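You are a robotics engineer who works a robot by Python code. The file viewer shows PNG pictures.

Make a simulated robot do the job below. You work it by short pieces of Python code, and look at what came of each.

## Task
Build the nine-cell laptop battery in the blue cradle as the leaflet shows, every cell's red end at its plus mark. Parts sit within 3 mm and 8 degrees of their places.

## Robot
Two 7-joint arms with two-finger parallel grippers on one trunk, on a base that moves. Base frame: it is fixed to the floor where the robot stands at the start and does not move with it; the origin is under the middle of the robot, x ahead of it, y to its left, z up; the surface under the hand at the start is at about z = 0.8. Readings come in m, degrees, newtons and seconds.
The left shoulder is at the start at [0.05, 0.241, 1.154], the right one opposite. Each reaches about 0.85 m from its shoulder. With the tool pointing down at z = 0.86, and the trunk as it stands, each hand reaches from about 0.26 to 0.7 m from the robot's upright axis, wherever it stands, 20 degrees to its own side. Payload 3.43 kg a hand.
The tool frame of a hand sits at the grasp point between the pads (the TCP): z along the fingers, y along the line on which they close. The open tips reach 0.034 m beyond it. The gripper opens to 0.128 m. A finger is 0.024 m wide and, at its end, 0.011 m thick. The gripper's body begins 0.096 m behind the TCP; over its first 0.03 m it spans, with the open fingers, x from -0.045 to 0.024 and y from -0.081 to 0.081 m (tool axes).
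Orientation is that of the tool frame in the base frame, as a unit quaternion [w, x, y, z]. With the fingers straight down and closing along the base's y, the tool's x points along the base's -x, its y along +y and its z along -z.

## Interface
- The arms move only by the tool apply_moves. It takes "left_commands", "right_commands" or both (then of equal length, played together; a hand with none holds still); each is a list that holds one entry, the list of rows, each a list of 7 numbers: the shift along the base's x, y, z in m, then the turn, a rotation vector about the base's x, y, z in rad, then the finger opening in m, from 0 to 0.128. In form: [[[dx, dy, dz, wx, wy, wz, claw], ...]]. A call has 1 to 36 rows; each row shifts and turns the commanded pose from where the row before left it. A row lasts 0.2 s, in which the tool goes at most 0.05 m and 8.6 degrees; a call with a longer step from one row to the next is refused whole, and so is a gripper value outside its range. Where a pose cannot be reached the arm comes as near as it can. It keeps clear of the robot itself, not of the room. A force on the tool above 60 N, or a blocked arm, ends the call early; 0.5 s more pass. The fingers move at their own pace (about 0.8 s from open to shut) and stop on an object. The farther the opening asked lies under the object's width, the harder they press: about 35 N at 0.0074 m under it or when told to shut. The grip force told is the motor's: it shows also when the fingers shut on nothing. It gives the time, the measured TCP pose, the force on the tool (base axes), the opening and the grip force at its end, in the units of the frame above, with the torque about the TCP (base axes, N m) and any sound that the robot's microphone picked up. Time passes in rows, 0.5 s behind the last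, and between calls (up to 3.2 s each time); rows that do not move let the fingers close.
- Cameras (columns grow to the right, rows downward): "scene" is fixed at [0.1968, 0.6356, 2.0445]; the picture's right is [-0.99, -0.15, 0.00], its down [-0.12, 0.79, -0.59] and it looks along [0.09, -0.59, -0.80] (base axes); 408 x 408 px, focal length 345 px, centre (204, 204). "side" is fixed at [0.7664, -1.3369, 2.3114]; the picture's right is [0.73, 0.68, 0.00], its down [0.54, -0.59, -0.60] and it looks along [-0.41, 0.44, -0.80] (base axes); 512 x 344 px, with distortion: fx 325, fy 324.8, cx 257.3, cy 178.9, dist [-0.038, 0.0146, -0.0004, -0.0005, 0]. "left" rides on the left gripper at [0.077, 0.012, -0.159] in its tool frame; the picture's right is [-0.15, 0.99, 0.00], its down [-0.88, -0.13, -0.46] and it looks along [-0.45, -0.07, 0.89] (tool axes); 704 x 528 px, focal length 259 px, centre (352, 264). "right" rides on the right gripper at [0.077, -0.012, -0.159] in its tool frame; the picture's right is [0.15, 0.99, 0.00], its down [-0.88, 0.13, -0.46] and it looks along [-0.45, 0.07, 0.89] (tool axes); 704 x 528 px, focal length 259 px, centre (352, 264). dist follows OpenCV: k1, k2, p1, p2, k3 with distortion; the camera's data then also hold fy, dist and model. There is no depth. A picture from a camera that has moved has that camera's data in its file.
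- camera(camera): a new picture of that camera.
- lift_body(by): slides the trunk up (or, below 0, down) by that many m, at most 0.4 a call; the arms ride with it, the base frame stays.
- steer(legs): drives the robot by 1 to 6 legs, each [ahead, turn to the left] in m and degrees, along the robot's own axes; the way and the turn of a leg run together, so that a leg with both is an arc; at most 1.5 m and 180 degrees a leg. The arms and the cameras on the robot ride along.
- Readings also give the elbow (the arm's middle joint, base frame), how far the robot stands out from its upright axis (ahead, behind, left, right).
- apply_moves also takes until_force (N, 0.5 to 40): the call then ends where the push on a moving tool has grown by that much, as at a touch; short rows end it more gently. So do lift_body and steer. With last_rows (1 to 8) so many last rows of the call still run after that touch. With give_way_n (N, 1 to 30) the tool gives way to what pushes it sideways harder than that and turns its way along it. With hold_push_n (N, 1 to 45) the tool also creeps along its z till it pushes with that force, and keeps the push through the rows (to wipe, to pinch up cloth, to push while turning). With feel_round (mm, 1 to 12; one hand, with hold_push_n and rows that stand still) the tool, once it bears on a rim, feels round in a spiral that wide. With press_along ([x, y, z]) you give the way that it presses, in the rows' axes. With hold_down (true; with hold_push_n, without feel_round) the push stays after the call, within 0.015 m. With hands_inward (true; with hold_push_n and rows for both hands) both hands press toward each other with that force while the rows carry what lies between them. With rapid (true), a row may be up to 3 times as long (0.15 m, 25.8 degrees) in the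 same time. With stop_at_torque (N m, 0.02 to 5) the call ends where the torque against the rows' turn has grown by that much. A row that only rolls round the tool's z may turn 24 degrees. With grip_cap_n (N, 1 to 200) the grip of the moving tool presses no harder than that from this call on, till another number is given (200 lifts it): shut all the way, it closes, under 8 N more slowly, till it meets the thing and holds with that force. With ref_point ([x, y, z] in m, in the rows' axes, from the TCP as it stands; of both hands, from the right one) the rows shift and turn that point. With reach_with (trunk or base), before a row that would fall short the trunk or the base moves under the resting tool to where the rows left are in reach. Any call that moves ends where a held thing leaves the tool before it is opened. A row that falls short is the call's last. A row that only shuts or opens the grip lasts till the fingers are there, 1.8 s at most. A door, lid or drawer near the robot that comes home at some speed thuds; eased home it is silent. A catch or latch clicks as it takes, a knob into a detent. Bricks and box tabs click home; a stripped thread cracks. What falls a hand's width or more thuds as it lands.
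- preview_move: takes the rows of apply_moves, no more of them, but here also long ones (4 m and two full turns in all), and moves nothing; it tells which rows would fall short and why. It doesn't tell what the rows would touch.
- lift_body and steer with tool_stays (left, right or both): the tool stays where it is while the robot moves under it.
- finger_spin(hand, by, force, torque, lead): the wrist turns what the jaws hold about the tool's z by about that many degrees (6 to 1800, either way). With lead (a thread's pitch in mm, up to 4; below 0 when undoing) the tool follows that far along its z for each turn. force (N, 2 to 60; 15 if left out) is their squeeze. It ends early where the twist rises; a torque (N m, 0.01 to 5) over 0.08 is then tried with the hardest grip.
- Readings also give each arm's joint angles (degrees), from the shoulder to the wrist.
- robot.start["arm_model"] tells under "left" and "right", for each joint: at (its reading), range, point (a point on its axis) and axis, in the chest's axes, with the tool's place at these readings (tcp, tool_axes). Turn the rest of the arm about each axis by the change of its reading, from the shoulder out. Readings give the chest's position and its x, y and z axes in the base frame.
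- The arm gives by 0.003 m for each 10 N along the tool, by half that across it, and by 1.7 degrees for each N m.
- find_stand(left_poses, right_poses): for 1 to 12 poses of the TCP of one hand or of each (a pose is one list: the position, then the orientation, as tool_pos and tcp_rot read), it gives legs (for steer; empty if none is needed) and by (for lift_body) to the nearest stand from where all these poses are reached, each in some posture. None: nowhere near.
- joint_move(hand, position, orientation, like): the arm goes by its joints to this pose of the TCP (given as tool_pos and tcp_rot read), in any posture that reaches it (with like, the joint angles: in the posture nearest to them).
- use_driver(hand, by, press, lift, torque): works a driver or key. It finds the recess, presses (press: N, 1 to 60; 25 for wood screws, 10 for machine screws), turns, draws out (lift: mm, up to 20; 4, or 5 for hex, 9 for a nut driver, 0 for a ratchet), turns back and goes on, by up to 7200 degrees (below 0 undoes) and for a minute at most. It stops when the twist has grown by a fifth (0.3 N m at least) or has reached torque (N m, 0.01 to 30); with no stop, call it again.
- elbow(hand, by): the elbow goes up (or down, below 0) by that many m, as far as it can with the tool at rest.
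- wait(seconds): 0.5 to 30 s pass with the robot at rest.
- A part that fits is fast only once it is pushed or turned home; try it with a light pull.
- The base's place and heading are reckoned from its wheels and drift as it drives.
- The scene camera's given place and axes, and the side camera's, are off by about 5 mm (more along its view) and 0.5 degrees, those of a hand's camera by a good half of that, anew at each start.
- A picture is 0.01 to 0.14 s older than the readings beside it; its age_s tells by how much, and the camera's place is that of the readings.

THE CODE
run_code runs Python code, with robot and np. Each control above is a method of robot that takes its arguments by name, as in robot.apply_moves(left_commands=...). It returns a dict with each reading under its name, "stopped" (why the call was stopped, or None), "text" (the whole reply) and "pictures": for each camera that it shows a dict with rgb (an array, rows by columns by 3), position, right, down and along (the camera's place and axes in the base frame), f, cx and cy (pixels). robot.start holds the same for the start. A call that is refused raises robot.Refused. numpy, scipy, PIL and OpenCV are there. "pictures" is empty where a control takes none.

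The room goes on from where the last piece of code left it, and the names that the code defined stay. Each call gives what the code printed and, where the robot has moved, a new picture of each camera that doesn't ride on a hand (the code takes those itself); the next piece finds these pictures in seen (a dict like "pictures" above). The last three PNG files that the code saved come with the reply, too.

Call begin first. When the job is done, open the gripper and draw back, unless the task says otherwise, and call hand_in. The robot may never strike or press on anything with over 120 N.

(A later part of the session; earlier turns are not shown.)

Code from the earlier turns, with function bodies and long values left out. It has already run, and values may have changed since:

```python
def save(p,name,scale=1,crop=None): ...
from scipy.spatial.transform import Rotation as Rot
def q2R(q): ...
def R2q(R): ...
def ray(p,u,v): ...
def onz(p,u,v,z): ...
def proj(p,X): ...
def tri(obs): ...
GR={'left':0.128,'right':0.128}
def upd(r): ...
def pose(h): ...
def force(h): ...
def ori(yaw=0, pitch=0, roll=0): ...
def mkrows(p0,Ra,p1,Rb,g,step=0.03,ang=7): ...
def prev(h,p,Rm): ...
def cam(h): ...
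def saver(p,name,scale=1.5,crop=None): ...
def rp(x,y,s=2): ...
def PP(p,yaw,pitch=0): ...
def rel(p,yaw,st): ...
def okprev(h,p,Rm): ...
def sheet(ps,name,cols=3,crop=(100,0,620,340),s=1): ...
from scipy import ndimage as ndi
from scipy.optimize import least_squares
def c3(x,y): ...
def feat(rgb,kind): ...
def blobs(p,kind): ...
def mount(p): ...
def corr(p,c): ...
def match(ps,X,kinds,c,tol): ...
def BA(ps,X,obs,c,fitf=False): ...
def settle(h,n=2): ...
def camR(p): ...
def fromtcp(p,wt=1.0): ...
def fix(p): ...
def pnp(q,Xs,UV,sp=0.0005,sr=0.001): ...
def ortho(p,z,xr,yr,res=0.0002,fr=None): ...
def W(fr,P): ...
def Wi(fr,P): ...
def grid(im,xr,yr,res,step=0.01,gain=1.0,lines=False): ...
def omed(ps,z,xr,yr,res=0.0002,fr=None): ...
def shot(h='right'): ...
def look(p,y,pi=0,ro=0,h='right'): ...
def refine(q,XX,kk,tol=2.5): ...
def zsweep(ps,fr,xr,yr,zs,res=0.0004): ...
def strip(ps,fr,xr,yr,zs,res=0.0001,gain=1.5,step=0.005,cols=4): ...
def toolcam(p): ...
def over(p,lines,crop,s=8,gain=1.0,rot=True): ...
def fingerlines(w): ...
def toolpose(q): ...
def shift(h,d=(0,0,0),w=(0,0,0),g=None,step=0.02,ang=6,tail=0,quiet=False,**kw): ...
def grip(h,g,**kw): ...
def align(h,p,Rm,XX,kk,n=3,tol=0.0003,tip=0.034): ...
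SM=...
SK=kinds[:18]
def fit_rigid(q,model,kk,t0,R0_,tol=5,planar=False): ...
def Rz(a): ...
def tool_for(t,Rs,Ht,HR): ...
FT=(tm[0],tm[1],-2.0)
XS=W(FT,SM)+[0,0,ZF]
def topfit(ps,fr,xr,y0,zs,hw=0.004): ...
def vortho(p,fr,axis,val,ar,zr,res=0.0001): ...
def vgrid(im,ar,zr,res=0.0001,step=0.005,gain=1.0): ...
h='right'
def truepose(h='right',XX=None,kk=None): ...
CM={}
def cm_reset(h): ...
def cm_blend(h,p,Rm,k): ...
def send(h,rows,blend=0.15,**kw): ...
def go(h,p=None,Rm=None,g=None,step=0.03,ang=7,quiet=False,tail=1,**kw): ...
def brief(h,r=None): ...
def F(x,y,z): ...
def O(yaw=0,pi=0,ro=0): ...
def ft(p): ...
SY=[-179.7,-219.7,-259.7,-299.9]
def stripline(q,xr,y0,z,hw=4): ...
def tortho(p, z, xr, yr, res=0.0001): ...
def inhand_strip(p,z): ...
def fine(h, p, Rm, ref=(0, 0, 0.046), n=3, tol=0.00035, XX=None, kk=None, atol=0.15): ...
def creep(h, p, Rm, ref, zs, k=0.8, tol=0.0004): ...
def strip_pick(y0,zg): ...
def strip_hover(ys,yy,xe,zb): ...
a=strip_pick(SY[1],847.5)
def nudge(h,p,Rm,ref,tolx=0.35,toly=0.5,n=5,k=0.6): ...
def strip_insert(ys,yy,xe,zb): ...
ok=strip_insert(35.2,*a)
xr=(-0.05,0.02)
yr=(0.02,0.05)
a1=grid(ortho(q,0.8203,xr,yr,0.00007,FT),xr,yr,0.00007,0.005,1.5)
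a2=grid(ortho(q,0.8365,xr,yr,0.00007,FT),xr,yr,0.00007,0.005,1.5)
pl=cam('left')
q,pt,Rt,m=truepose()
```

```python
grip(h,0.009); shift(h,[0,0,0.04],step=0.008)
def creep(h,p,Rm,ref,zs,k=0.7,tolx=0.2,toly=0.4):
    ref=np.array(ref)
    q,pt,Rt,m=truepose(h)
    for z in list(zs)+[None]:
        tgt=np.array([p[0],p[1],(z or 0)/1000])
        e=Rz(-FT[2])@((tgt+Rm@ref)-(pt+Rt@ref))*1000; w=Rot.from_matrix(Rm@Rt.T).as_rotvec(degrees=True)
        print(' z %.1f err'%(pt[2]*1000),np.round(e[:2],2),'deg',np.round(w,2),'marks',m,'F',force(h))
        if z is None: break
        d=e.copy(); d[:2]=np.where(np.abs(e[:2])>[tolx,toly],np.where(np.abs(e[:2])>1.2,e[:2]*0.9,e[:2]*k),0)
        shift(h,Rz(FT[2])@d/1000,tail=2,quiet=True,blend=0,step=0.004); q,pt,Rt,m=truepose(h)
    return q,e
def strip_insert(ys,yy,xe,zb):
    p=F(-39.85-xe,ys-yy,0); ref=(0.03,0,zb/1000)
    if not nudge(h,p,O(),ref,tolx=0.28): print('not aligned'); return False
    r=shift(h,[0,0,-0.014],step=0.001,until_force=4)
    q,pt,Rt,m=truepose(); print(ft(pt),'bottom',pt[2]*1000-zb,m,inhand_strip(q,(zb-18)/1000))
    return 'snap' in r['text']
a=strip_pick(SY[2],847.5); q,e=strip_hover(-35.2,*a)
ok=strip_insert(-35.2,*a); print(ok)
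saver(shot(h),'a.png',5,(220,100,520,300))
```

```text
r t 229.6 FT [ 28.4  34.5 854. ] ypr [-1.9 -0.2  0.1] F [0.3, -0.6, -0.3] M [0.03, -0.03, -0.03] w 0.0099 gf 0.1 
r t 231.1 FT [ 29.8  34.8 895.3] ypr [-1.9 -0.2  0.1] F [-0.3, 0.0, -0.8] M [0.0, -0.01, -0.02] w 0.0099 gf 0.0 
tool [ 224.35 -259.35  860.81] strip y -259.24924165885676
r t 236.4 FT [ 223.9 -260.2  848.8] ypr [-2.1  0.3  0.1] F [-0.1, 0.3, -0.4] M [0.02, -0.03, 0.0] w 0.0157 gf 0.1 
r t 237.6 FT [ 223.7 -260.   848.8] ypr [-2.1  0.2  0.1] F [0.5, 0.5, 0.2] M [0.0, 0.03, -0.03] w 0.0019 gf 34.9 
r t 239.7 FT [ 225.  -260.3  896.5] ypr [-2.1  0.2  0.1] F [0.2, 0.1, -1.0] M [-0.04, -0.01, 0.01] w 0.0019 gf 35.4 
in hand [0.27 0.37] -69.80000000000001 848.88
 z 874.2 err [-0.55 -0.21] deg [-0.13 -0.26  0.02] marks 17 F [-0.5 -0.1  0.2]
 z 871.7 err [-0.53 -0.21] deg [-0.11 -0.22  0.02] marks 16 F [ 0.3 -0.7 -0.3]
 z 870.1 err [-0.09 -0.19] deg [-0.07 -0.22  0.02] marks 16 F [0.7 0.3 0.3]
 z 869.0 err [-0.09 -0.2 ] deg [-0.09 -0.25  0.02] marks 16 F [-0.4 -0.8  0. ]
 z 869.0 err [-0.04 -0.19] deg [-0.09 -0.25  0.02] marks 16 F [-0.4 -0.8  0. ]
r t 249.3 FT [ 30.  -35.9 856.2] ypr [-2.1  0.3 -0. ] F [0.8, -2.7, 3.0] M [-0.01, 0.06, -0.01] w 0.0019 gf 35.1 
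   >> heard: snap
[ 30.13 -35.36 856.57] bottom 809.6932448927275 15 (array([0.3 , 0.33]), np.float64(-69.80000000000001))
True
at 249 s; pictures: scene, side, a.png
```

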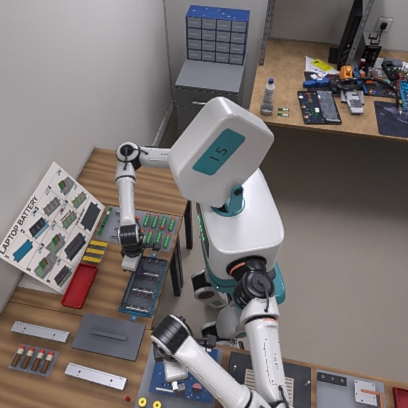

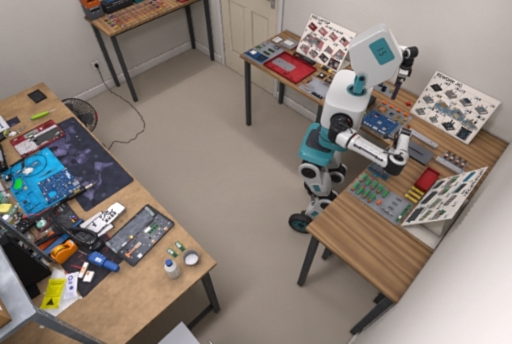

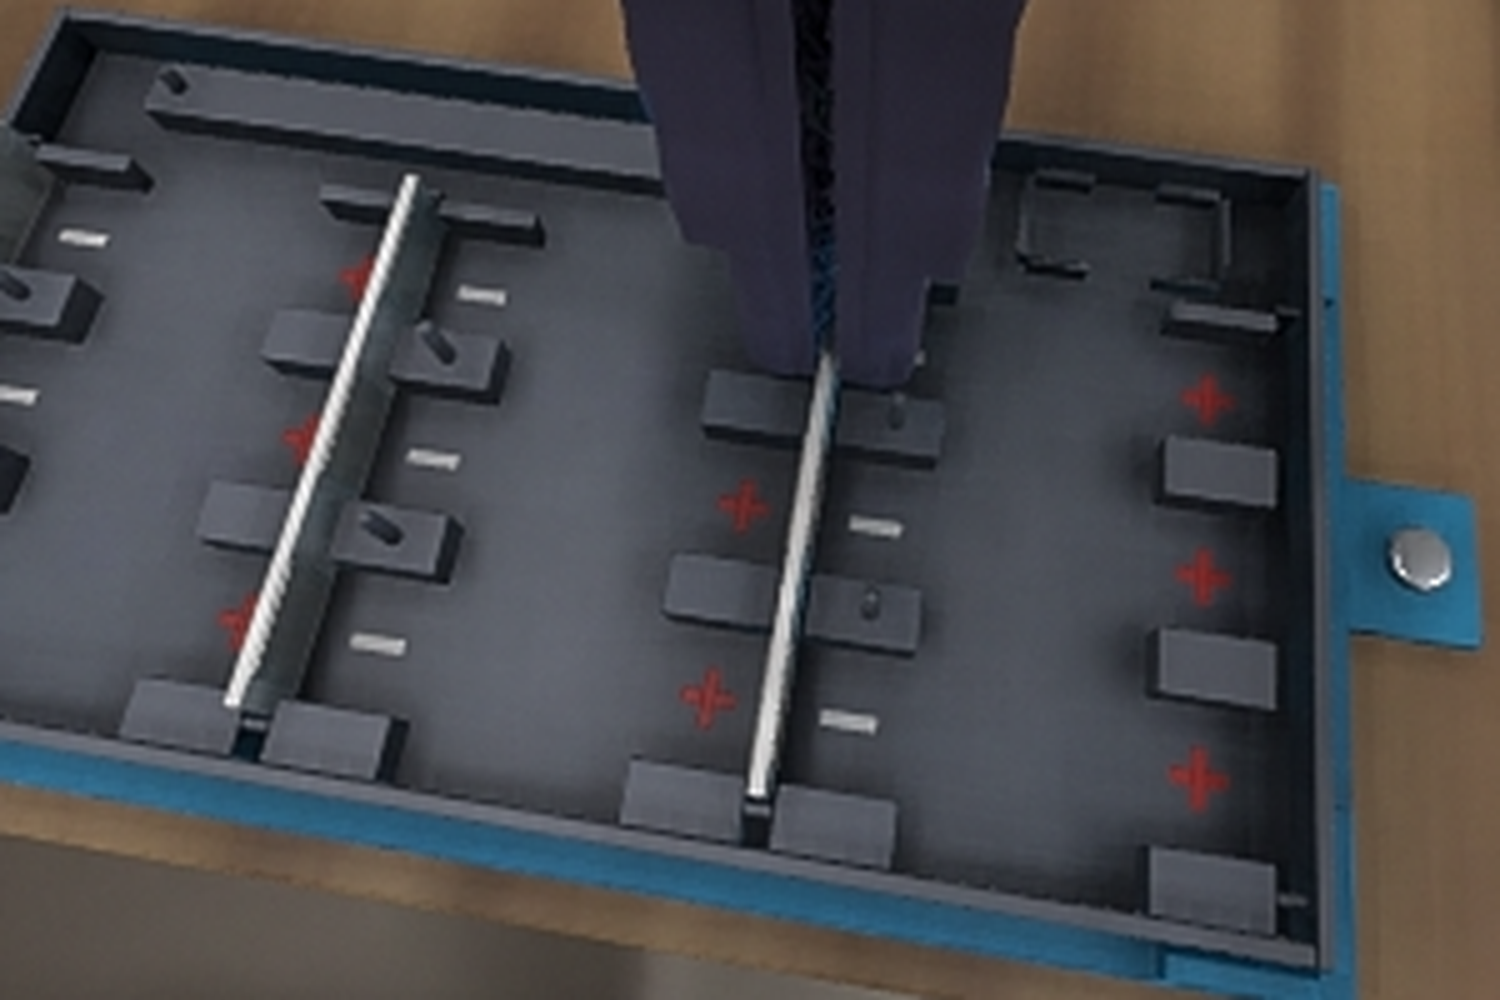

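```python
grip(h,0.009); shift(h,[0,0,0.04],step=0.008)
a=strip_pick(SY[3],848.5); q,e=strip_hover(-105.6,*a)
ok=strip_insert(-105.6,*a); print(ok)
saver(shot(h),'a.png',5,(260,100,560,300))
```

```text
r t 250.7 FT [ 28.9 -35.8 855.6] ypr [-2.1 -0.1  0.1] F [-0.5, -0.9, 0.2] M [0.01, 0.0, 0.01] w 0.0099 gf 0.1 
r t 252.2 FT [ 29.9 -35.3 895.5] ypr [-2.1 -0.1  0.1] F [-0.3, 0.8, 0.4] M [0.05, 0.0, 0.03] w 0.0099 gf 0.0 
tool [ 224.59 -299.02  860.58] strip y -299.3106449936574
r t 257.1 FT [ 225.1 -298.8  847. ] ypr [-2.1  0.   0.1] F [-0.1, -0.1, 0.4] M [0.0, -0.01, 0.0] w 0.0157 gf 0.2 
r t 258.3 FT [ 225.1 -298.5  847. ] ypr [-2.1 -0.1  0.1] F [-0.6, 0.2, 0.1] M [0.01, 0.02, 0.01] w 0.0021 gf 34.8 
r t 260.6 FT [ 225.  -298.6  895.8] ypr [-2.1 -0.1  0.1] F [0.3, 0.7, -0.8] M [-0.04, 0.0, -0.02] w 0.0021 gf 35.0 
in hand [0.18 0.32] -70.4 847.75
 z 873.7 err [-0.16 -0.23] deg [ 0.03 -0.05  0.04] marks 14 F [ 0.  -0.1 -0.2]
 z 870.7 err [-0.13 -0.21] deg [ 0.12 -0.06  0.04] marks 14 F [0.5 0.5 0.6]
 z 869.2 err [-0.16 -0.18] deg [ 0.1  -0.01  0.06] marks 14 F [0.  0.2 0.5]
 z 867.6 err [-0.25 -0.22] deg [0.11 0.01 0.04] marks 14 F [ 0.2 -0.5  0. ]
 z 867.6 err [-0.2  -0.22] deg [0.11 0.01 0.04] marks 14 F [ 0.2 -0.5  0. ]
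r t 270.0 FT [  31.1 -105.6  856.7] ypr [-2.1 -0.1  0. ] F [-0.8, 0.3, -0.3] M [0.0, 0.0, -0.01] w 0.0021 gf 35.1 STOP stopped in row 14 (right hand): the force on the tool changed by as much as was asked; the
   >> heard: snap
[  30.54 -105.9   856.77] bottom 811.0198602959052 13 (array([0.23, 0.31]), np.float64(-70.4))
True
at 270 s; pictures: scene, side, a.png
```

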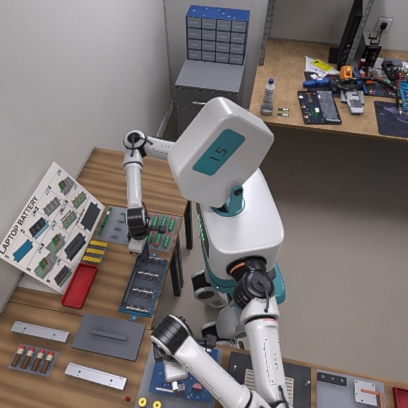

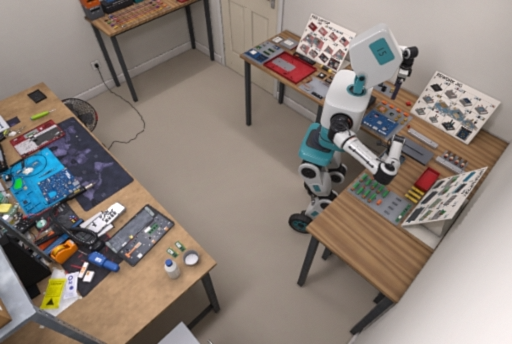

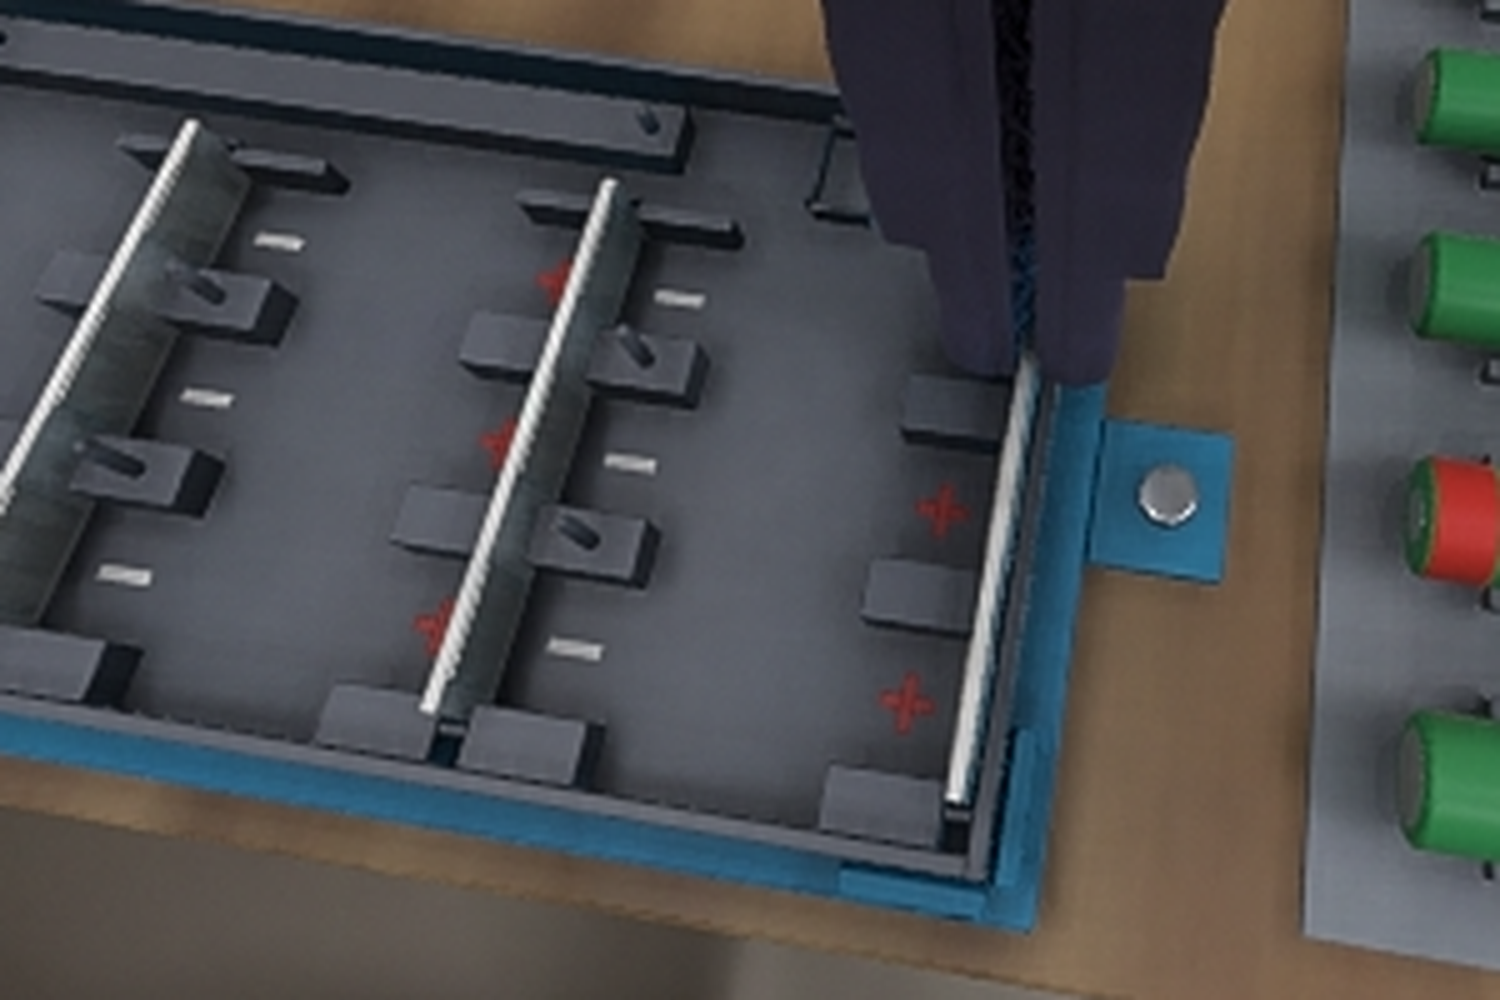

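```python
grip(h,0.009); shift(h,[0,0,0.05],step=0.008)
GR[h]=0.128
def lookF(p,y=0,pi=0,ro=0,h='right'):
    if not okprev(h,F(*p),O(y,pi,ro)): return None
    go(h,F(*p),O(y,pi,ro),quiet=True,tail=2); return shot(h)
CV=[]
for p,y in [((50,-60,910),0),((60,-200,900),0),((60,-280,900),0),((130,-240,900),0),((80,-230,900),-90),((30,-210,900),-90),((40,-240,900),-150)]:
    q=lookF(p,y)
    if q: CV.append(refine(q,XS,SK,1.8))
xr=(-0.07,0.15);yr=(-0.335,-0.15)
save(grid(omed(CV[1:],0.811,xr,yr,0.00018,FT),xr,yr,0.00018),'a.png')
sheet(CV,'b.png')
```

```text
r t 271.2 FT [  31.4 -105.6  856.6] ypr [-2.1 -0.1 -0.1] F [-0.1, 0.0, 0.6] M [-0.06, 0.0, 0.0] w 0.01 gf 0.0 
r t 273.1 FT [  31.9 -105.9  905.6] ypr [-2.1 -0.1  0. ] F [0.0, -0.8, 0.1] M [-0.02, 0.0, 0.03] w 0.01 gf 0.0 
pnp 18 [ 0.43 -0.24  0.24  0.08  0.7  -0.07] 0.25
pnp 12 [-1.54  0.43 -1.57 -0.46  1.18  0.09] 0.25
pnp 4 [ 0.18 -0.32 -0.44  0.48  0.41 -0.1 ] 0.05
pnp 8 [-0.73  0.13  0.13 -0.52  0.28 -0.  ] 0.29
at 285 s; pictures: scene, side, a.png, b.png
```

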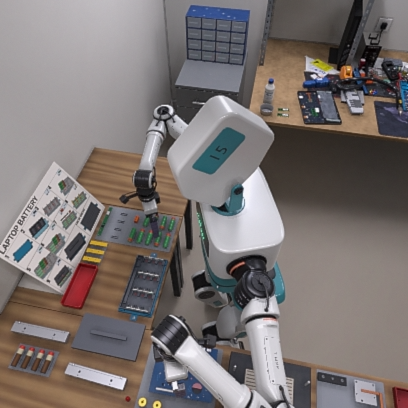

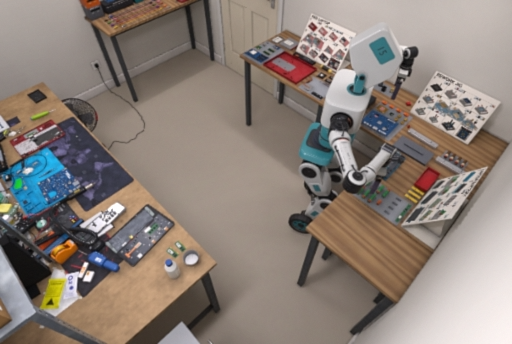

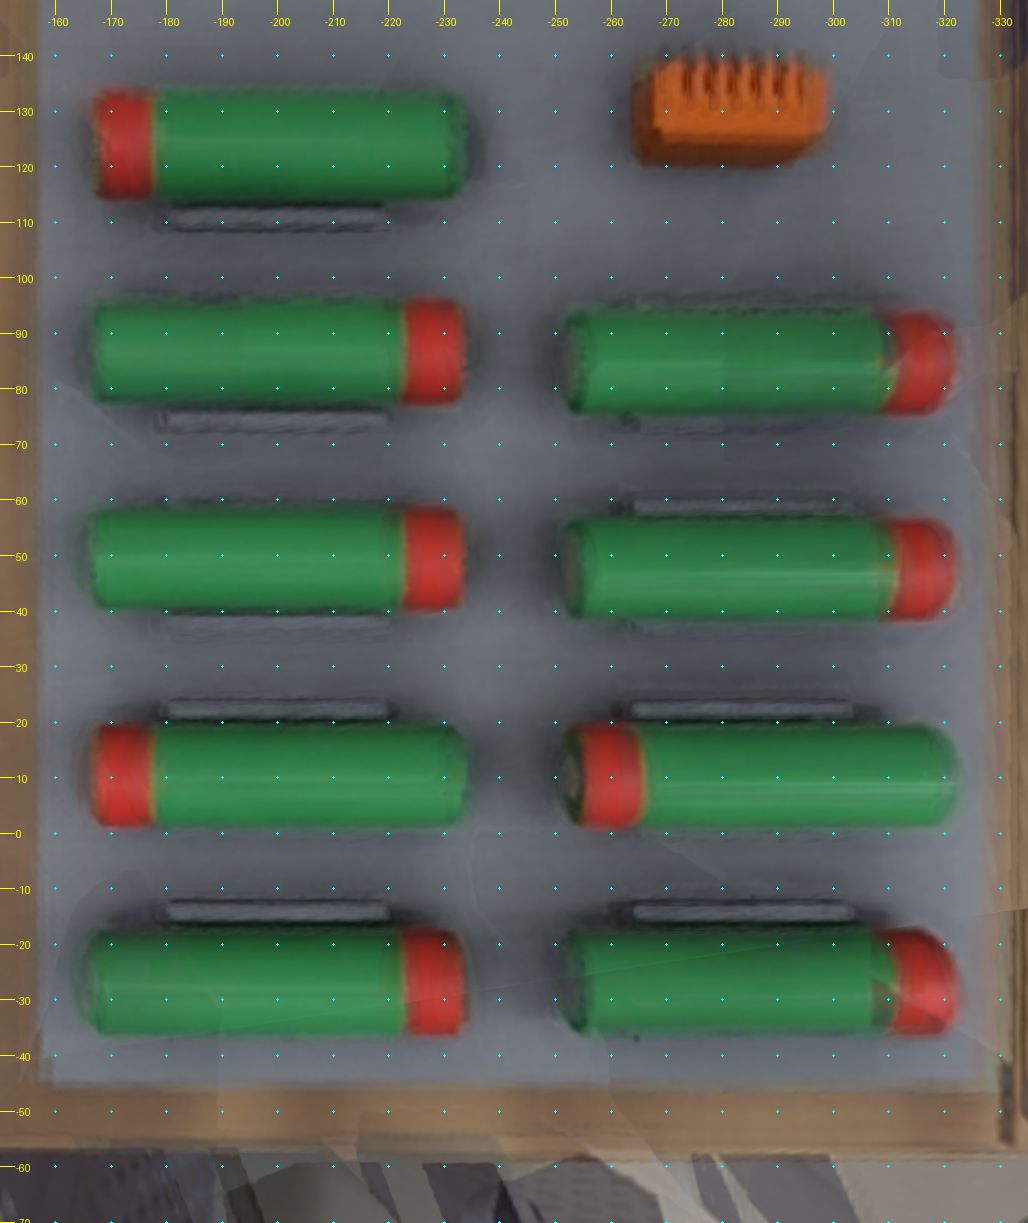

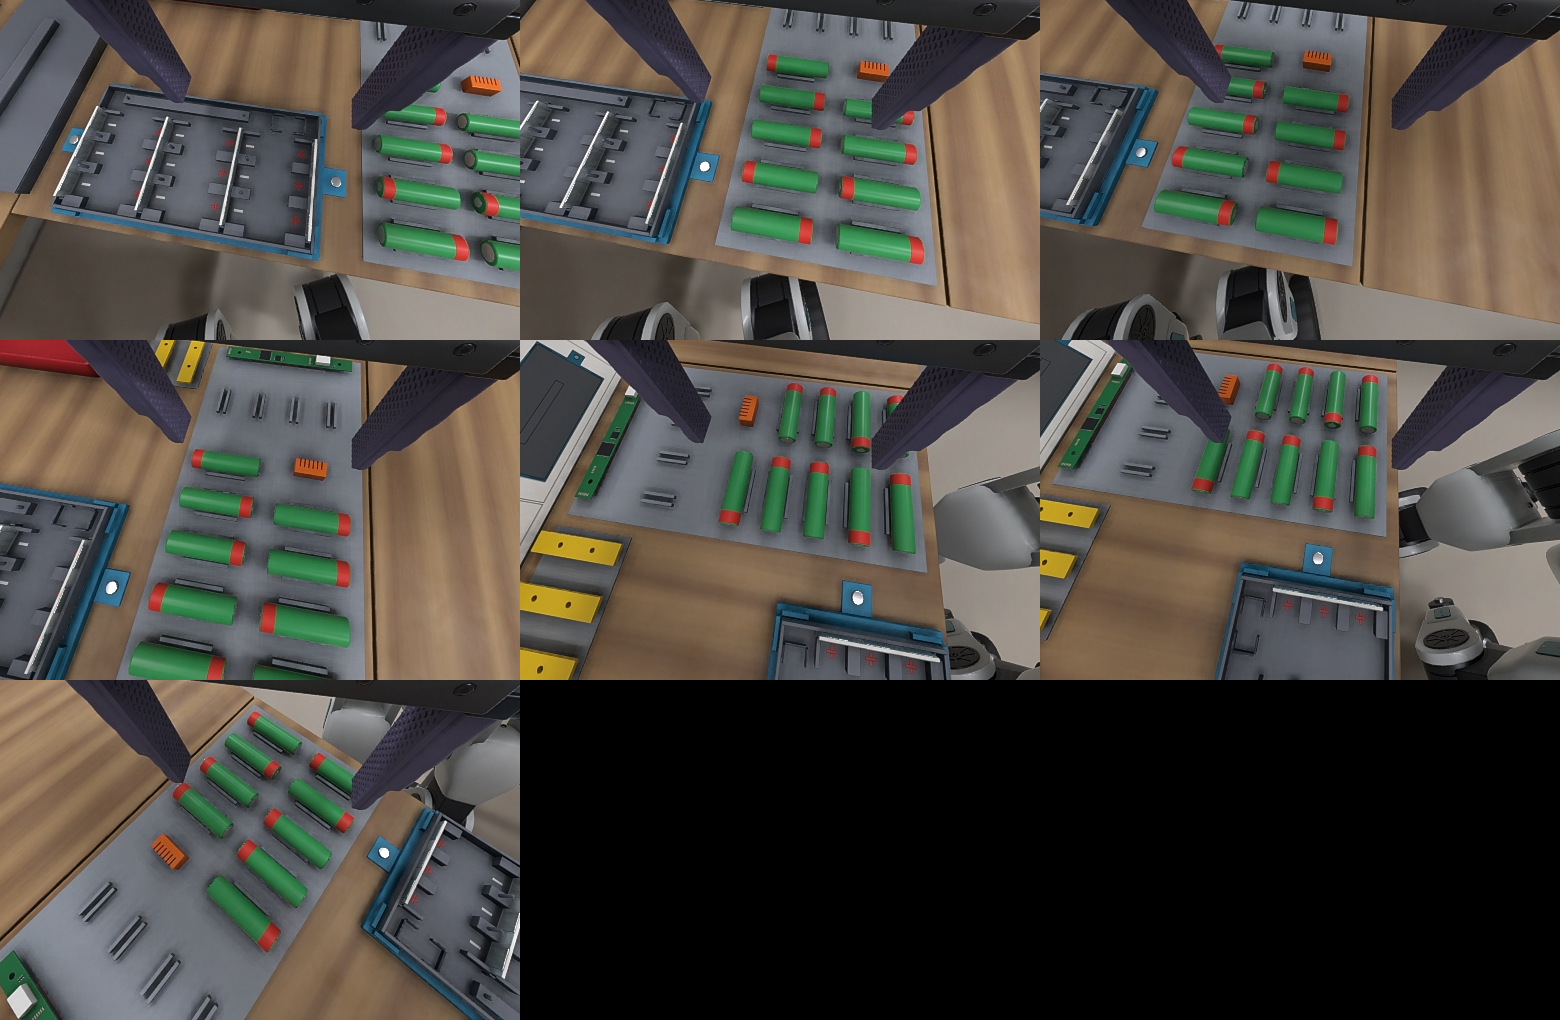

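```python
from scipy.spatial import ConvexHull
def cyl_pts(c,a,r,L,n=48):
    a=a/np.linalg.norm(a); e1=np.cross(a,[0,0,1.]); e1/=np.linalg.norm(e1); e2=np.cross(a,e1)
    t=np.linspace(0,2*np.pi,n,endpoint=False)[:,None]; ring=r*(np.cos(t)*e1+np.sin(t)*e2)
    return np.vstack([c+a*L/2+ring,c-a*L/2+ring])
def hull_eq(p,P):
    uv=proj(p,P); H=ConvexHull(uv); return uv[H.vertices],H.equations
def edge_pts(p,P,m,rng=3.5,step=1.5,minc=30,bad=None):
    V,_=hull_eq(p,P); out=[]
    seg=np.roll(V,-1,0)-V; ln=np.linalg.norm(seg,axis=1); cs=np.r_[0,np.cumsum(ln)]
    s=np.arange(-rng,rng+0.01,0.25)
    for d in np.arange(0,cs[-1],step):
        i=np.searchsorted(cs,d,'right')-1; t=seg[i]/ln[i]; x=V[i]+t*(d-cs[i]); nn=np.array([t[1],-t[0]])
        xy=x+s[:,None]*nn
        pr=ndi.map_coordinates(m,[xy[:,1]-0.5,xy[:,0]-0.5],order=1)
        if bad is not None and ndi.map_coordinates(bad,[xy[:,1]-0.5,xy[:,0]-0.5],order=1).max()>0.5: continue
        hi=pr[:4].mean(); lo=pr[-4:].mean()
        if hi-lo<minc: continue
        f=np.clip((pr-lo)/(hi-lo),0,1); out.append(x+nn*(s[0]+(f.sum()-0.5)*0.25))
    return np.array(out).reshape(-1,2)
def cellmask(p):
    a=p['rgb'].astype(float); return np.maximum(a[...,1]-(a[...,0]+a[...,2])/2,0.5*(a[...,0]-(a[...,1]+a[...,2])/2))
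def purple(p):
    a=ndi.gaussian_filter(p['rgb'].astype(float),(0.7,0.7,0)); return (((a[...,2]-a[...,1])>8)&((a[...,0]-a[...,1])>1.5)&((a[...,2]-a[...,0])>4)).astype(float)
def fit_shape(ps,fn,v0,sig,maskf,iters=(4,3,2.5),minc=20):
    v=np.array(v0,float); ms=[maskf(p) for p in ps]; bs=[purple(p) for p in ps]
    for rng in iters:
        E=[edge_pts(p,fn(v),m,rng,bad=b,minc=minc) for p,m,b in zip(ps,ms,bs)]
        def res(x):
            P=fn(x); o=[]
            for p,e in zip(ps,E):
                if len(e): eq=hull_eq(p,P)[1]; o.append((e@eq[:,:2].T+eq[:,2]).max(1)/0.3)
            return np.r_[np.concatenate(o),(x-v0)/sig]
        s=least_squares(res,v,loss='soft_l1',diff_step=None,x_scale=1.0); v=s.x
    return v,sum(len(e) for e in E),np.sqrt((s.fun[:-len(v)]**2).mean())*0.3
def cellF(v): return cyl_pts(F(*v[:3]),Rz(FT[2]+v[3])@np.array([0,1.,0]),v[4]/1000,v[5]/1000)
CELL0=[(124,-200,1),(86.5,-200,-1),(49.3,-200,-1),(10.5,-200,1),(-27,-200,-1),(85,-285,-1),(47.5,-285,-1),(10.3,-285,1),(-27,-285,-1)]
CELL=[]
for x,y,s in CELL0:
    v,n,rm=fit_shape(CV[1:],cellF,[x,y,811,0,9,65],np.array([3,3,3,3,1,2.]),cellmask); CELL.append(v); print(np.round(v,2),n,round(rm,2),'red at +y' if s>0 else 'red at -y')
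```

```text
[ 122.75 -200.38  813.93   -0.13    8.59   62.65] 645 0.27 red at +y
[  85.96 -199.52  813.85    0.02    8.55   62.89] 646 0.26 red at -y
[  49.14 -199.6   813.6    -0.14    8.54   62.92] 707 0.27 red at -y
[  10.6  -200.17  813.92   -0.09    8.6    62.42] 741 0.33 red at +y
[ -26.44 -199.67  813.09    0.09    8.56   63.54] 691 0.37 red at -y
[  84.15 -284.21  814.      0.06    8.51   62.52] 568 0.31 red at -y
[  47.34 -284.15  813.61   -0.07    8.58   62.9 ] 629 0.31 red at -y
[  10.35 -284.76  813.13   -0.07    8.61   63.27] 645 0.33 red at +y
[ -26.31 -284.35  813.65    0.1     8.57   62.98] 523 0.48 red at -y
at 285 s; pictures: none, as the robot has not moved
```

```python
def prevpath(h,wps):
    p0,Ra=CM[h]; rows=[]
    for p,Rm in wps:
        d=np.array(p)-p0; w=Rot.from_matrix(Rm@Ra.T).as_rotvec(); n=int(max(1,np.ceil(np.linalg.norm(w)/0.6)))
        rows+=[list(map(float,np.r_[d/n,w/n,GR[h]]))]*n; p0,Ra=np.array(p),Rm
    return robot.preview_move(**{h+'_commands':[rows]})['text']
go(h,F(80,-230,900),O(-90),quiet=True)
for x,y,s in CELL0:
    print(x,y,s,prevpath(h,[(F(x,y,890),O(-90)),(F(x,y,842),O(-90))])[:330])
    if s>0: print('   rev',prevpath(h,[(F(80,-230,900),O(-180)),(F(80,y,900),O(-270)),(F(x,y,890),O(-270)),(F(x,y,842),O(-270))])[:330])
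for x in (-28,28):
    for y in (70,-70):
        print('place',x,y,prevpath(h,[(F(x+11,y,900),O(-90,0,-20)),(F(x+11,y,850),O(-90,0,-20))])[:330])
        print('   rev',prevpath(h,[(F(x+11,y,900),O(0,0,0)),(F(x+11,y,900),O(90,0,20)),(F(x+11,y,850),O(90,0,20))])[:330])
```

```text
124 -200 1 every row is in reach
   rev right hand would fall short: row 6 (row 6: joint 6, 7 at its end (1 is at the shoulder); short by 0.001 m and 3.0 degrees; another posture of the arm reaches the last pose; with reach_with the robot looks for a place from which the rows are in reach)
86.5 -200 -1 every row is in reach
49.3 -200 -1 every row is in reach
10.5 -200 1 every row is in reach
   rev right hand would fall short: row 6, 7, 8 (row 6: joint 6, 7 at its end (1 is at the shoulder); short by 0.001 m and 3.0 degrees; another posture of the arm reaches the last pose; with reach_with the robot looks for a place from which the rows are in reach)
-27 -200 -1 right hand would fall short: row 1 (row 1: joint 4 at its end (1 is at the shoulder); short by 0.006 m and 0.0 degrees; another posture of the arm reaches the last pose; with reach_with the robot looks for a place from which the rows are in reach)
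85 -285 -1 every row is in reach
47.5 -285 -1 every row is in reach
10.3 -285 1 right hand would fall short: row 1 (row 1: joint 4 at its end (1 is at the shoulder); short by 0.01 m and 0.0 degrees; another posture of the arm reaches the last pose; with reach_with the robot looks for a place from which the rows are in reach)
   rev right hand would fall short: row 7 (row 7: joint 4, 6, 7 at its end (1 is at the shoulder); short by 0.01 m and 0.0 degrees; another posture of the arm reaches the last pose; with reach_with the robot looks for a place from which the rows are in reach)
-27 -285 -1 right hand would fall short: row 1, 2 (row 1: joint 4 at its end (1 is at the shoulder); short by 0.046 m and 0.0 degrees; the last pose is in reach with the trunk moved by -0.25 m; with reach_with the robot looks for a place from which the rows are in reach)
place -28 70 every row is in reach
   rev every row is in reach
place -28 -70 every row is in reach
   rev every row is in reach
place 28 70 every row is in reach
   rev right hand would fall short: row 6, 7 (row 6: joint 7 at its end (1 is at the shoulder); short by 0.0 m and 7.0 degrees; another posture of the arm reaches the last pose; with reach_with the robot looks for a place from which the rows are in reach)
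place 28 -70 every row is in reach
   rev right hand would fall short: row 6, 7 (row 6: joint 7 at its end (1 is at the shoulder); short by 0.0 m and 4.0 degrees; another posture of the arm reaches the last pose; with reach_with the robot looks for a place from which the rows are in reach)
at 287 s; pictures: scene, side
```

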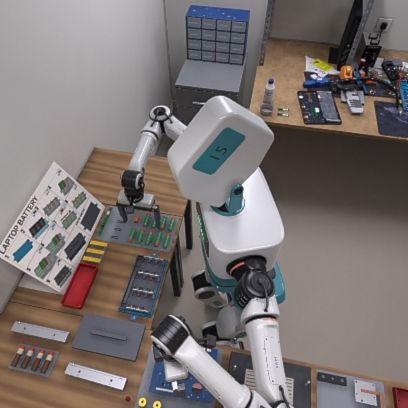

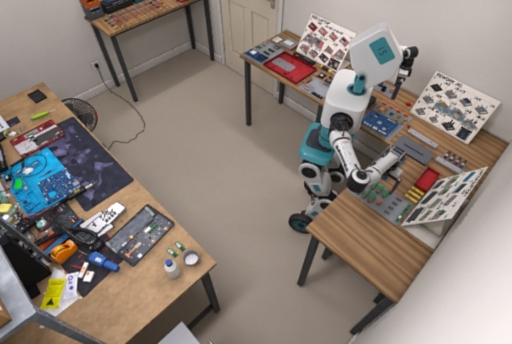

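```python
go(h,F(86,-199.6,875),O(-90),g=0.0)
go(h,F(86,-199.6,860),O(-90),step=0.005)
r=shift(h,[0,0,-0.009],step=0.001,until_force=2.5)
q=shot(h); print(ft(toolpose(q)[0]))
shift(h,[0,0,0.02],step=0.01)
print(zsweep(CV[1:],FT,(0.019,0.027),(-0.215,-0.185),np.arange(0.802,0.812,0.0005)))
print(zsweep(CV[1:],FT,(0.10,0.11),(-0.163,-0.153),np.arange(0.799,0.807,0.0005)))
```

```text
r t 288.4 FT [  85.9 -198.6  872.7] ypr [-91.8  -0.2   0. ] F [0.0, -0.2, 0.0] M [-0.01, 0.02, -0.02] w 0.0 gf 25.2 
r t 289.3 FT [  86.8 -199.7  860.2] ypr [-91.8  -0.2  -0.2] F [0.3, -0.1, -0.7] M [0.0, -0.04, 0.01] w 0.0 gf 24.7 
r t 291.6 FT [  85.5 -199.   852.9] ypr [-91.8   0.    0. ] F [-0.2, -0.3, 2.1] M [0.01, -0.05, 0.0] w 0.0 gf 24.7 STOP stopped in row 9 (right hand): the force on the tool changed by as much as was asked; the 
[  86.46 -199.14  853.26]
r t 292.6 FT [  86.4 -198.8  873. ] ypr [-91.8   0.    0. ] F [-0.5, 0.9, 0.2] M [-0.04, 0.05, -0.02] w 0.0 gf 24.6 
(np.float64(0.8079999999999994), array([10.8, 10.8, 10.8, 10.8, 10.7, 10.5, 10.4, 10.2, 10. ,  9.9,  9.8,  9.7,  9.6,  9.6,  9.7,  9.8,  9.8,  9.9, 10. , 10.3, 10.5], dtype=float32))
(np.float64(0.8019999999999997), array([4.3, 4.1, 4.1, 4. , 3.9, 3.9, 3.9, 3.9, 3.9, 4. , 4. , 4.1, 4.3, 4.4, 4.6, 4.8, 5. ], dtype=float32))
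at 293 s; pictures: scene, side
```

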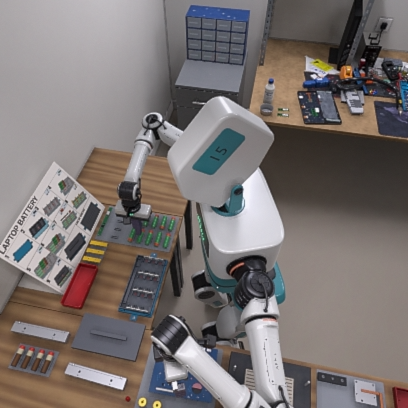

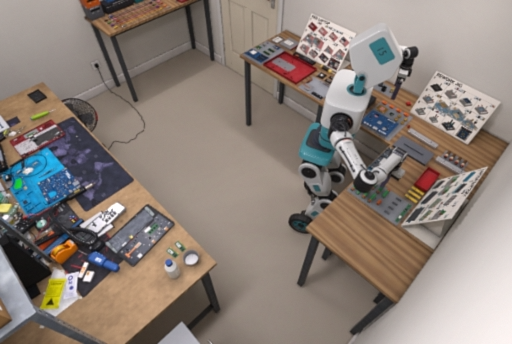

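```python
def cellT(v): return cyl_pts(np.array([v[0],v[1],v[2]])/1000,np.array([1.,np.radians(v[3]),np.radians(v[6])]),v[4]/1000,v[5]/1000)
def cell_pick(x,y,zh=872):
    go(h,F(x,y,zh),O(-90),g=0.026,quiet=True,step=0.025,tail=1)
    go(h,F(x,y,858),O(-90),quiet=True,step=0.006,tail=2)
    q=shot(h); pt=ft(toolpose(q)[0])
    v,n,rm=fit_shape([q],cellF,[x,y,811,0,8.8,64],np.array([3,2,0.01,1,0.5,0.3]),cellmask)
    print('tool',pt,'cell',np.round(v,2),n,round(rm,2))
    dx=v[0]-0.25-pt[0]; assert abs(dx)<3
    shift(h,Rz(FT[2])@np.array([dx*0.8,0,846-858])/1000,step=0.004,tail=1,quiet=True)
    z=ft(toolpose(shot(h))[0])[2]; zc=CM[h][0][2]*1000; z=(z+zc)/2
    r=shift(h,[0,0,(842.5-z)/1000],step=0.001,until_force=3,tail=1)
    pt=ft(toolpose(shot(h))[0])
    grip(h,0.0,grip_cap_n=22)
    shift(h,[0,0,0.015],step=0.004,quiet=True,tail=1)
    q=shot(h); print('grip at',pt); return q,pt
def cell_inhand(q,name='a.png'):
    qt=toolcam(q)
    v,n,rm=fit_shape([qt],cellT,[0,0.25,31.6,0,8.8,64,0],np.array([3,1,0.01,1,0.5,0.01,0.01]),cellmask)
    print('in hand',np.round(v,2),n,round(rm,2))
    P=cellT([v[0],v[1],v[2],v[3],9,64.3,0]); save(over(qt,[np.vstack([P[:48],P[:1]]),np.vstack([P[48:],P[48:49]])],(310,170,400,300),8),name)
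    return v
q,pt=cell_pick(123.8,-199.95); v=cell_inhand(q)
```

```text
tool [ 124.23 -199.01  858.76] cell [ 123.65 -200.1   811.     -0.02    8.79   63.78] 117 0.17
r t 297.3 FT [ 122.3 -201.3  842.9] ypr [-92.4   0.    0. ] F [0.7, 0.5, 0.2] M [0.0, -0.01, -0.01] w 0.0261 gf 0.0 
r t 298.9 FT [ 122.3 -201.3  842.7] ypr [-92.4   0.    0. ] F [0.1, -0.5, -0.3] M [-0.01, -0.04, -0.03] w 0.0173 gf 20.0 
grip at [ 122.69 -200.14  842.73]
in hand [-0.65  0.08 31.6   0.23  8.83 64.    0.  ] 95 0.21
at 300 s; pictures: scene, side, a.png
```

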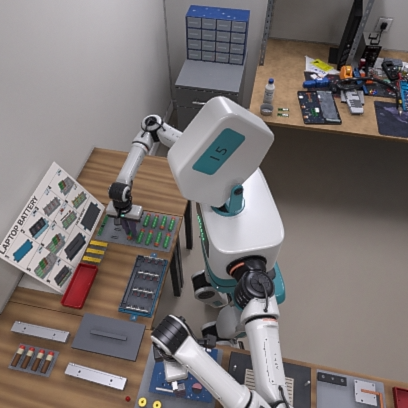

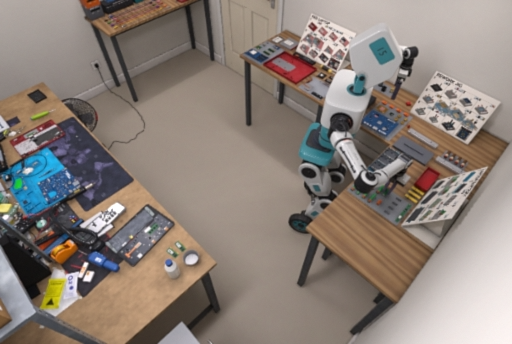

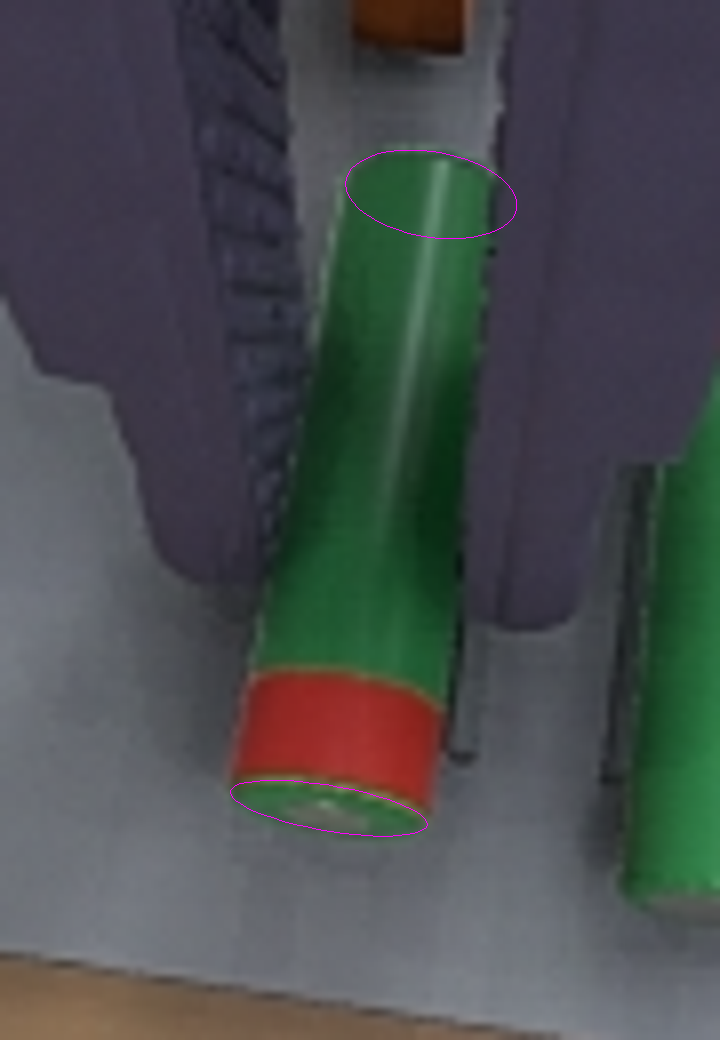

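```python
BOX=[((-40,y-1.3,811),(40,y+1.3,829.2)) for y in (105.6,35.2,-35.2,-105.6)]
for y0,y1 in [(87.3,103.5),(37.3,53.3),(17,33),(-33,-17),(-53.3,-37.3),(-103.5,-87.3)]:
    for x0,x1 in [(-46,-37.5),(-18.5,-9.5),(9.5,18.5),(37.5,40.3)]: BOX.append(((x0,y0,811),(x1,y1,820.2)))
BOX+=[((-48,-110,811),(-45.8,110,823.2)),((64,-110,811),(66.2,110,823.2)),((-48,107.8,811),(66,110,823.2)),((-48,-110,811),(66,-107.8,823.2))]
for y in (94.5,24.2,-46.3):
    for x in (-14,14): BOX.append(((x-1.5,y-1.5,820),(x+1.5,y+1.5,835)))
def hidden(cpos,P):
    B=np.array(BOX,float); d=cpos-P
    with np.errstate(divide='ignore',invalid='ignore'):
        t0=(B[:,0]-P)/d; t1=(B[:,1]-P)/d
    tn=np.minimum(t0,t1).max(1); tf=np.maximum(t0,t1).min(1)
    return ((tn<tf)&(tf>1e-4)).any()
def vis_marks(q):
    cp=Wi(FT,q['position'])*1000; a=q['rgb'].astype(float)
    badm=(purple(q)>0)|((a[...,1]-(a[...,0]+a[...,2])/2)>14); out=[]
    for j in range(18):
        c_=SM[j]*1000+[0,0,811.3]; hx=1.3 if j<9 else 4.3
        pts=[c_+[sx*hx,sy*4.3*(1 if j<9 else 0),0] for sx in (-1,1) for sy in (-1,1)]+[c_+[0,s*4.3,0] for s in (-1,0,1)]
        if any(hidden(cp,p) for p in pts): continue
        u,v=proj(q,XS[j]).astype(int)
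        if u<10 or u>694 or v<10 or v>310: continue
        if badm[v-7:v+8,u-7:u+8].sum()>8: continue
        out.append(j)
    return out
def truepose(h='right',XX=None,kk=None,verbose=False):
    q0=shot(h); q=q0; J=vis_marks(q0); n=0
    for tl in (2.5,1.0):
        o=match([q],XS[J],[SK[j] for j in J],np.zeros(7),tl)
        if len(o)<2: return q0,*toolpose(q0),0
        q,v,rm=pnp(q0,XS[J][[a[1] for a in o]],np.array([a[2:] for a in o]))
    if verbose: print('pnp',len(o),np.round(v*1000,2),round(rm,2))
    return q,*toolpose(q),len(o)
def cell_tool(x,y,z,Rm,v,red):
    ref=np.array([v[0]+0.35*red,0.2,31.6])/1000
    return F(x,y,z)-Rm@ref,ref
def cell_hover(x,y,Rm,v,red,via=None):
    p,ref=cell_tool(x,y,820.1,Rm,v,red)
    go(h,CM[h][0]*[1,1,0]+[0,0,0.885],quiet=True,step=0.015,tail=0)
    if via is not None: go(h,(CM[h][0]+p)*[0.5,0.5,0]+[0.03,0,0.905],via,quiet=True,tail=0)
    go(h,p+[0,0,0.042],Rm,quiet=True,step=0.025)
    go(h,p+[0,0,0.024],Rm,quiet=True,step=0.006,tail=2)
    q,e=creep(h,p,Rm,ref,[p[2]*1000+21.5,p[2]*1000+19.5],tolx=0.35,toly=0.5)
    return q,p,ref
Rm=O(90,0,20)
q,p,ref=cell_hover(-28,70.4,Rm,v,+1,via=O(0))
truepose(verbose=True)
saver(q,'a.png',5,(220,100,520,300))
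```

```text
z 873.8 err [ 0.41 -0.36] deg [-0.12  0.08  0.02] marks 12 F [-0.4 -0.2 -0.1]
 z 871.2 err [ 0.34 -0.28] deg [-0.13 -0.02  0.05] marks 12 F [0.1 0.9 0.6]
 z 868.8 err [ 0.16 -0.36] deg [-0.01  0.04  0.05] marks 12 F [0.9 0.6 0.4]
pnp 12 [-0.1  -0.76  0.69 -0.07  0.03  0.07] 0.23
at 310 s; pictures: scene, side, a.png
```

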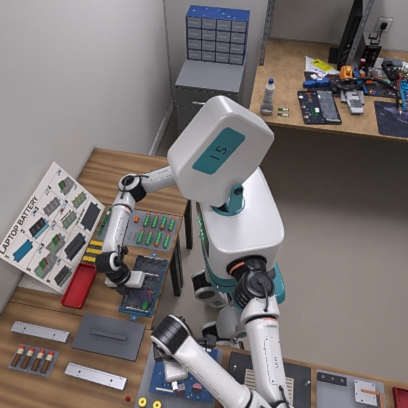

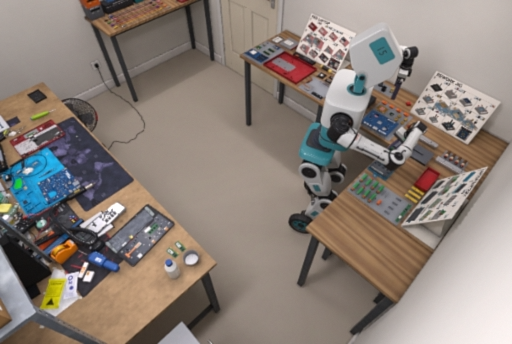

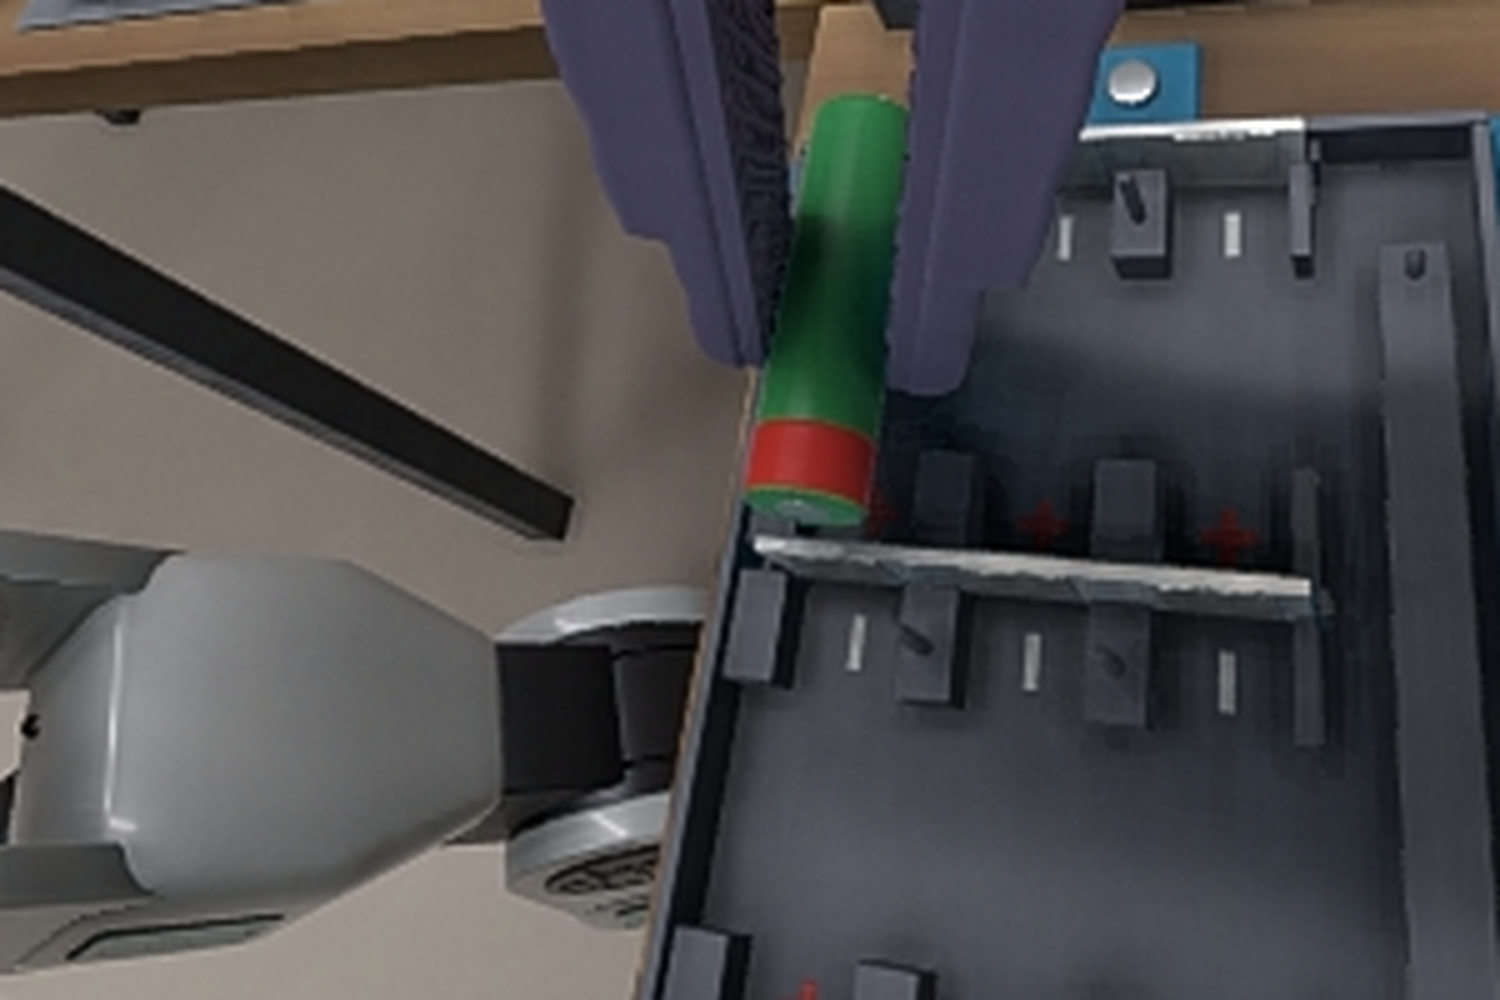

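```python
def cell_down(ref,d=0.023,f=5):
    r=shift(h,[0,0,-d],step=0.0015,until_force=f)
    q,pt,Rt,m=truepose(); print('cell at',ft(pt+Rt@ref),m)
    return q,'snap' in r['text']
q,ok=cell_down(ref); print(ok); v2=cell_inhand(q,'b.png')
saver(q,'a.png',5,(220,100,520,300))
```

```text
r t 313.6 FT [-14.3  68.  855.5] ypr [86.9  0.1 20. ] F [-0.4, 0.4, 0.5] M [0.09, 0.04, 0.02] w 0.0173 gf 19.6 STOP stopped in row 15 (right hand): the force on the tool changed by as much as was asked; the
   >> heard: pop
cell at [-25.49  68.75 825.32] 11
False
in hand [-0.98  0.69 31.6   0.18  8.62 64.   -0.  ] 95 0.36
at 314 s; pictures: scene, side, b.png, a.png
```

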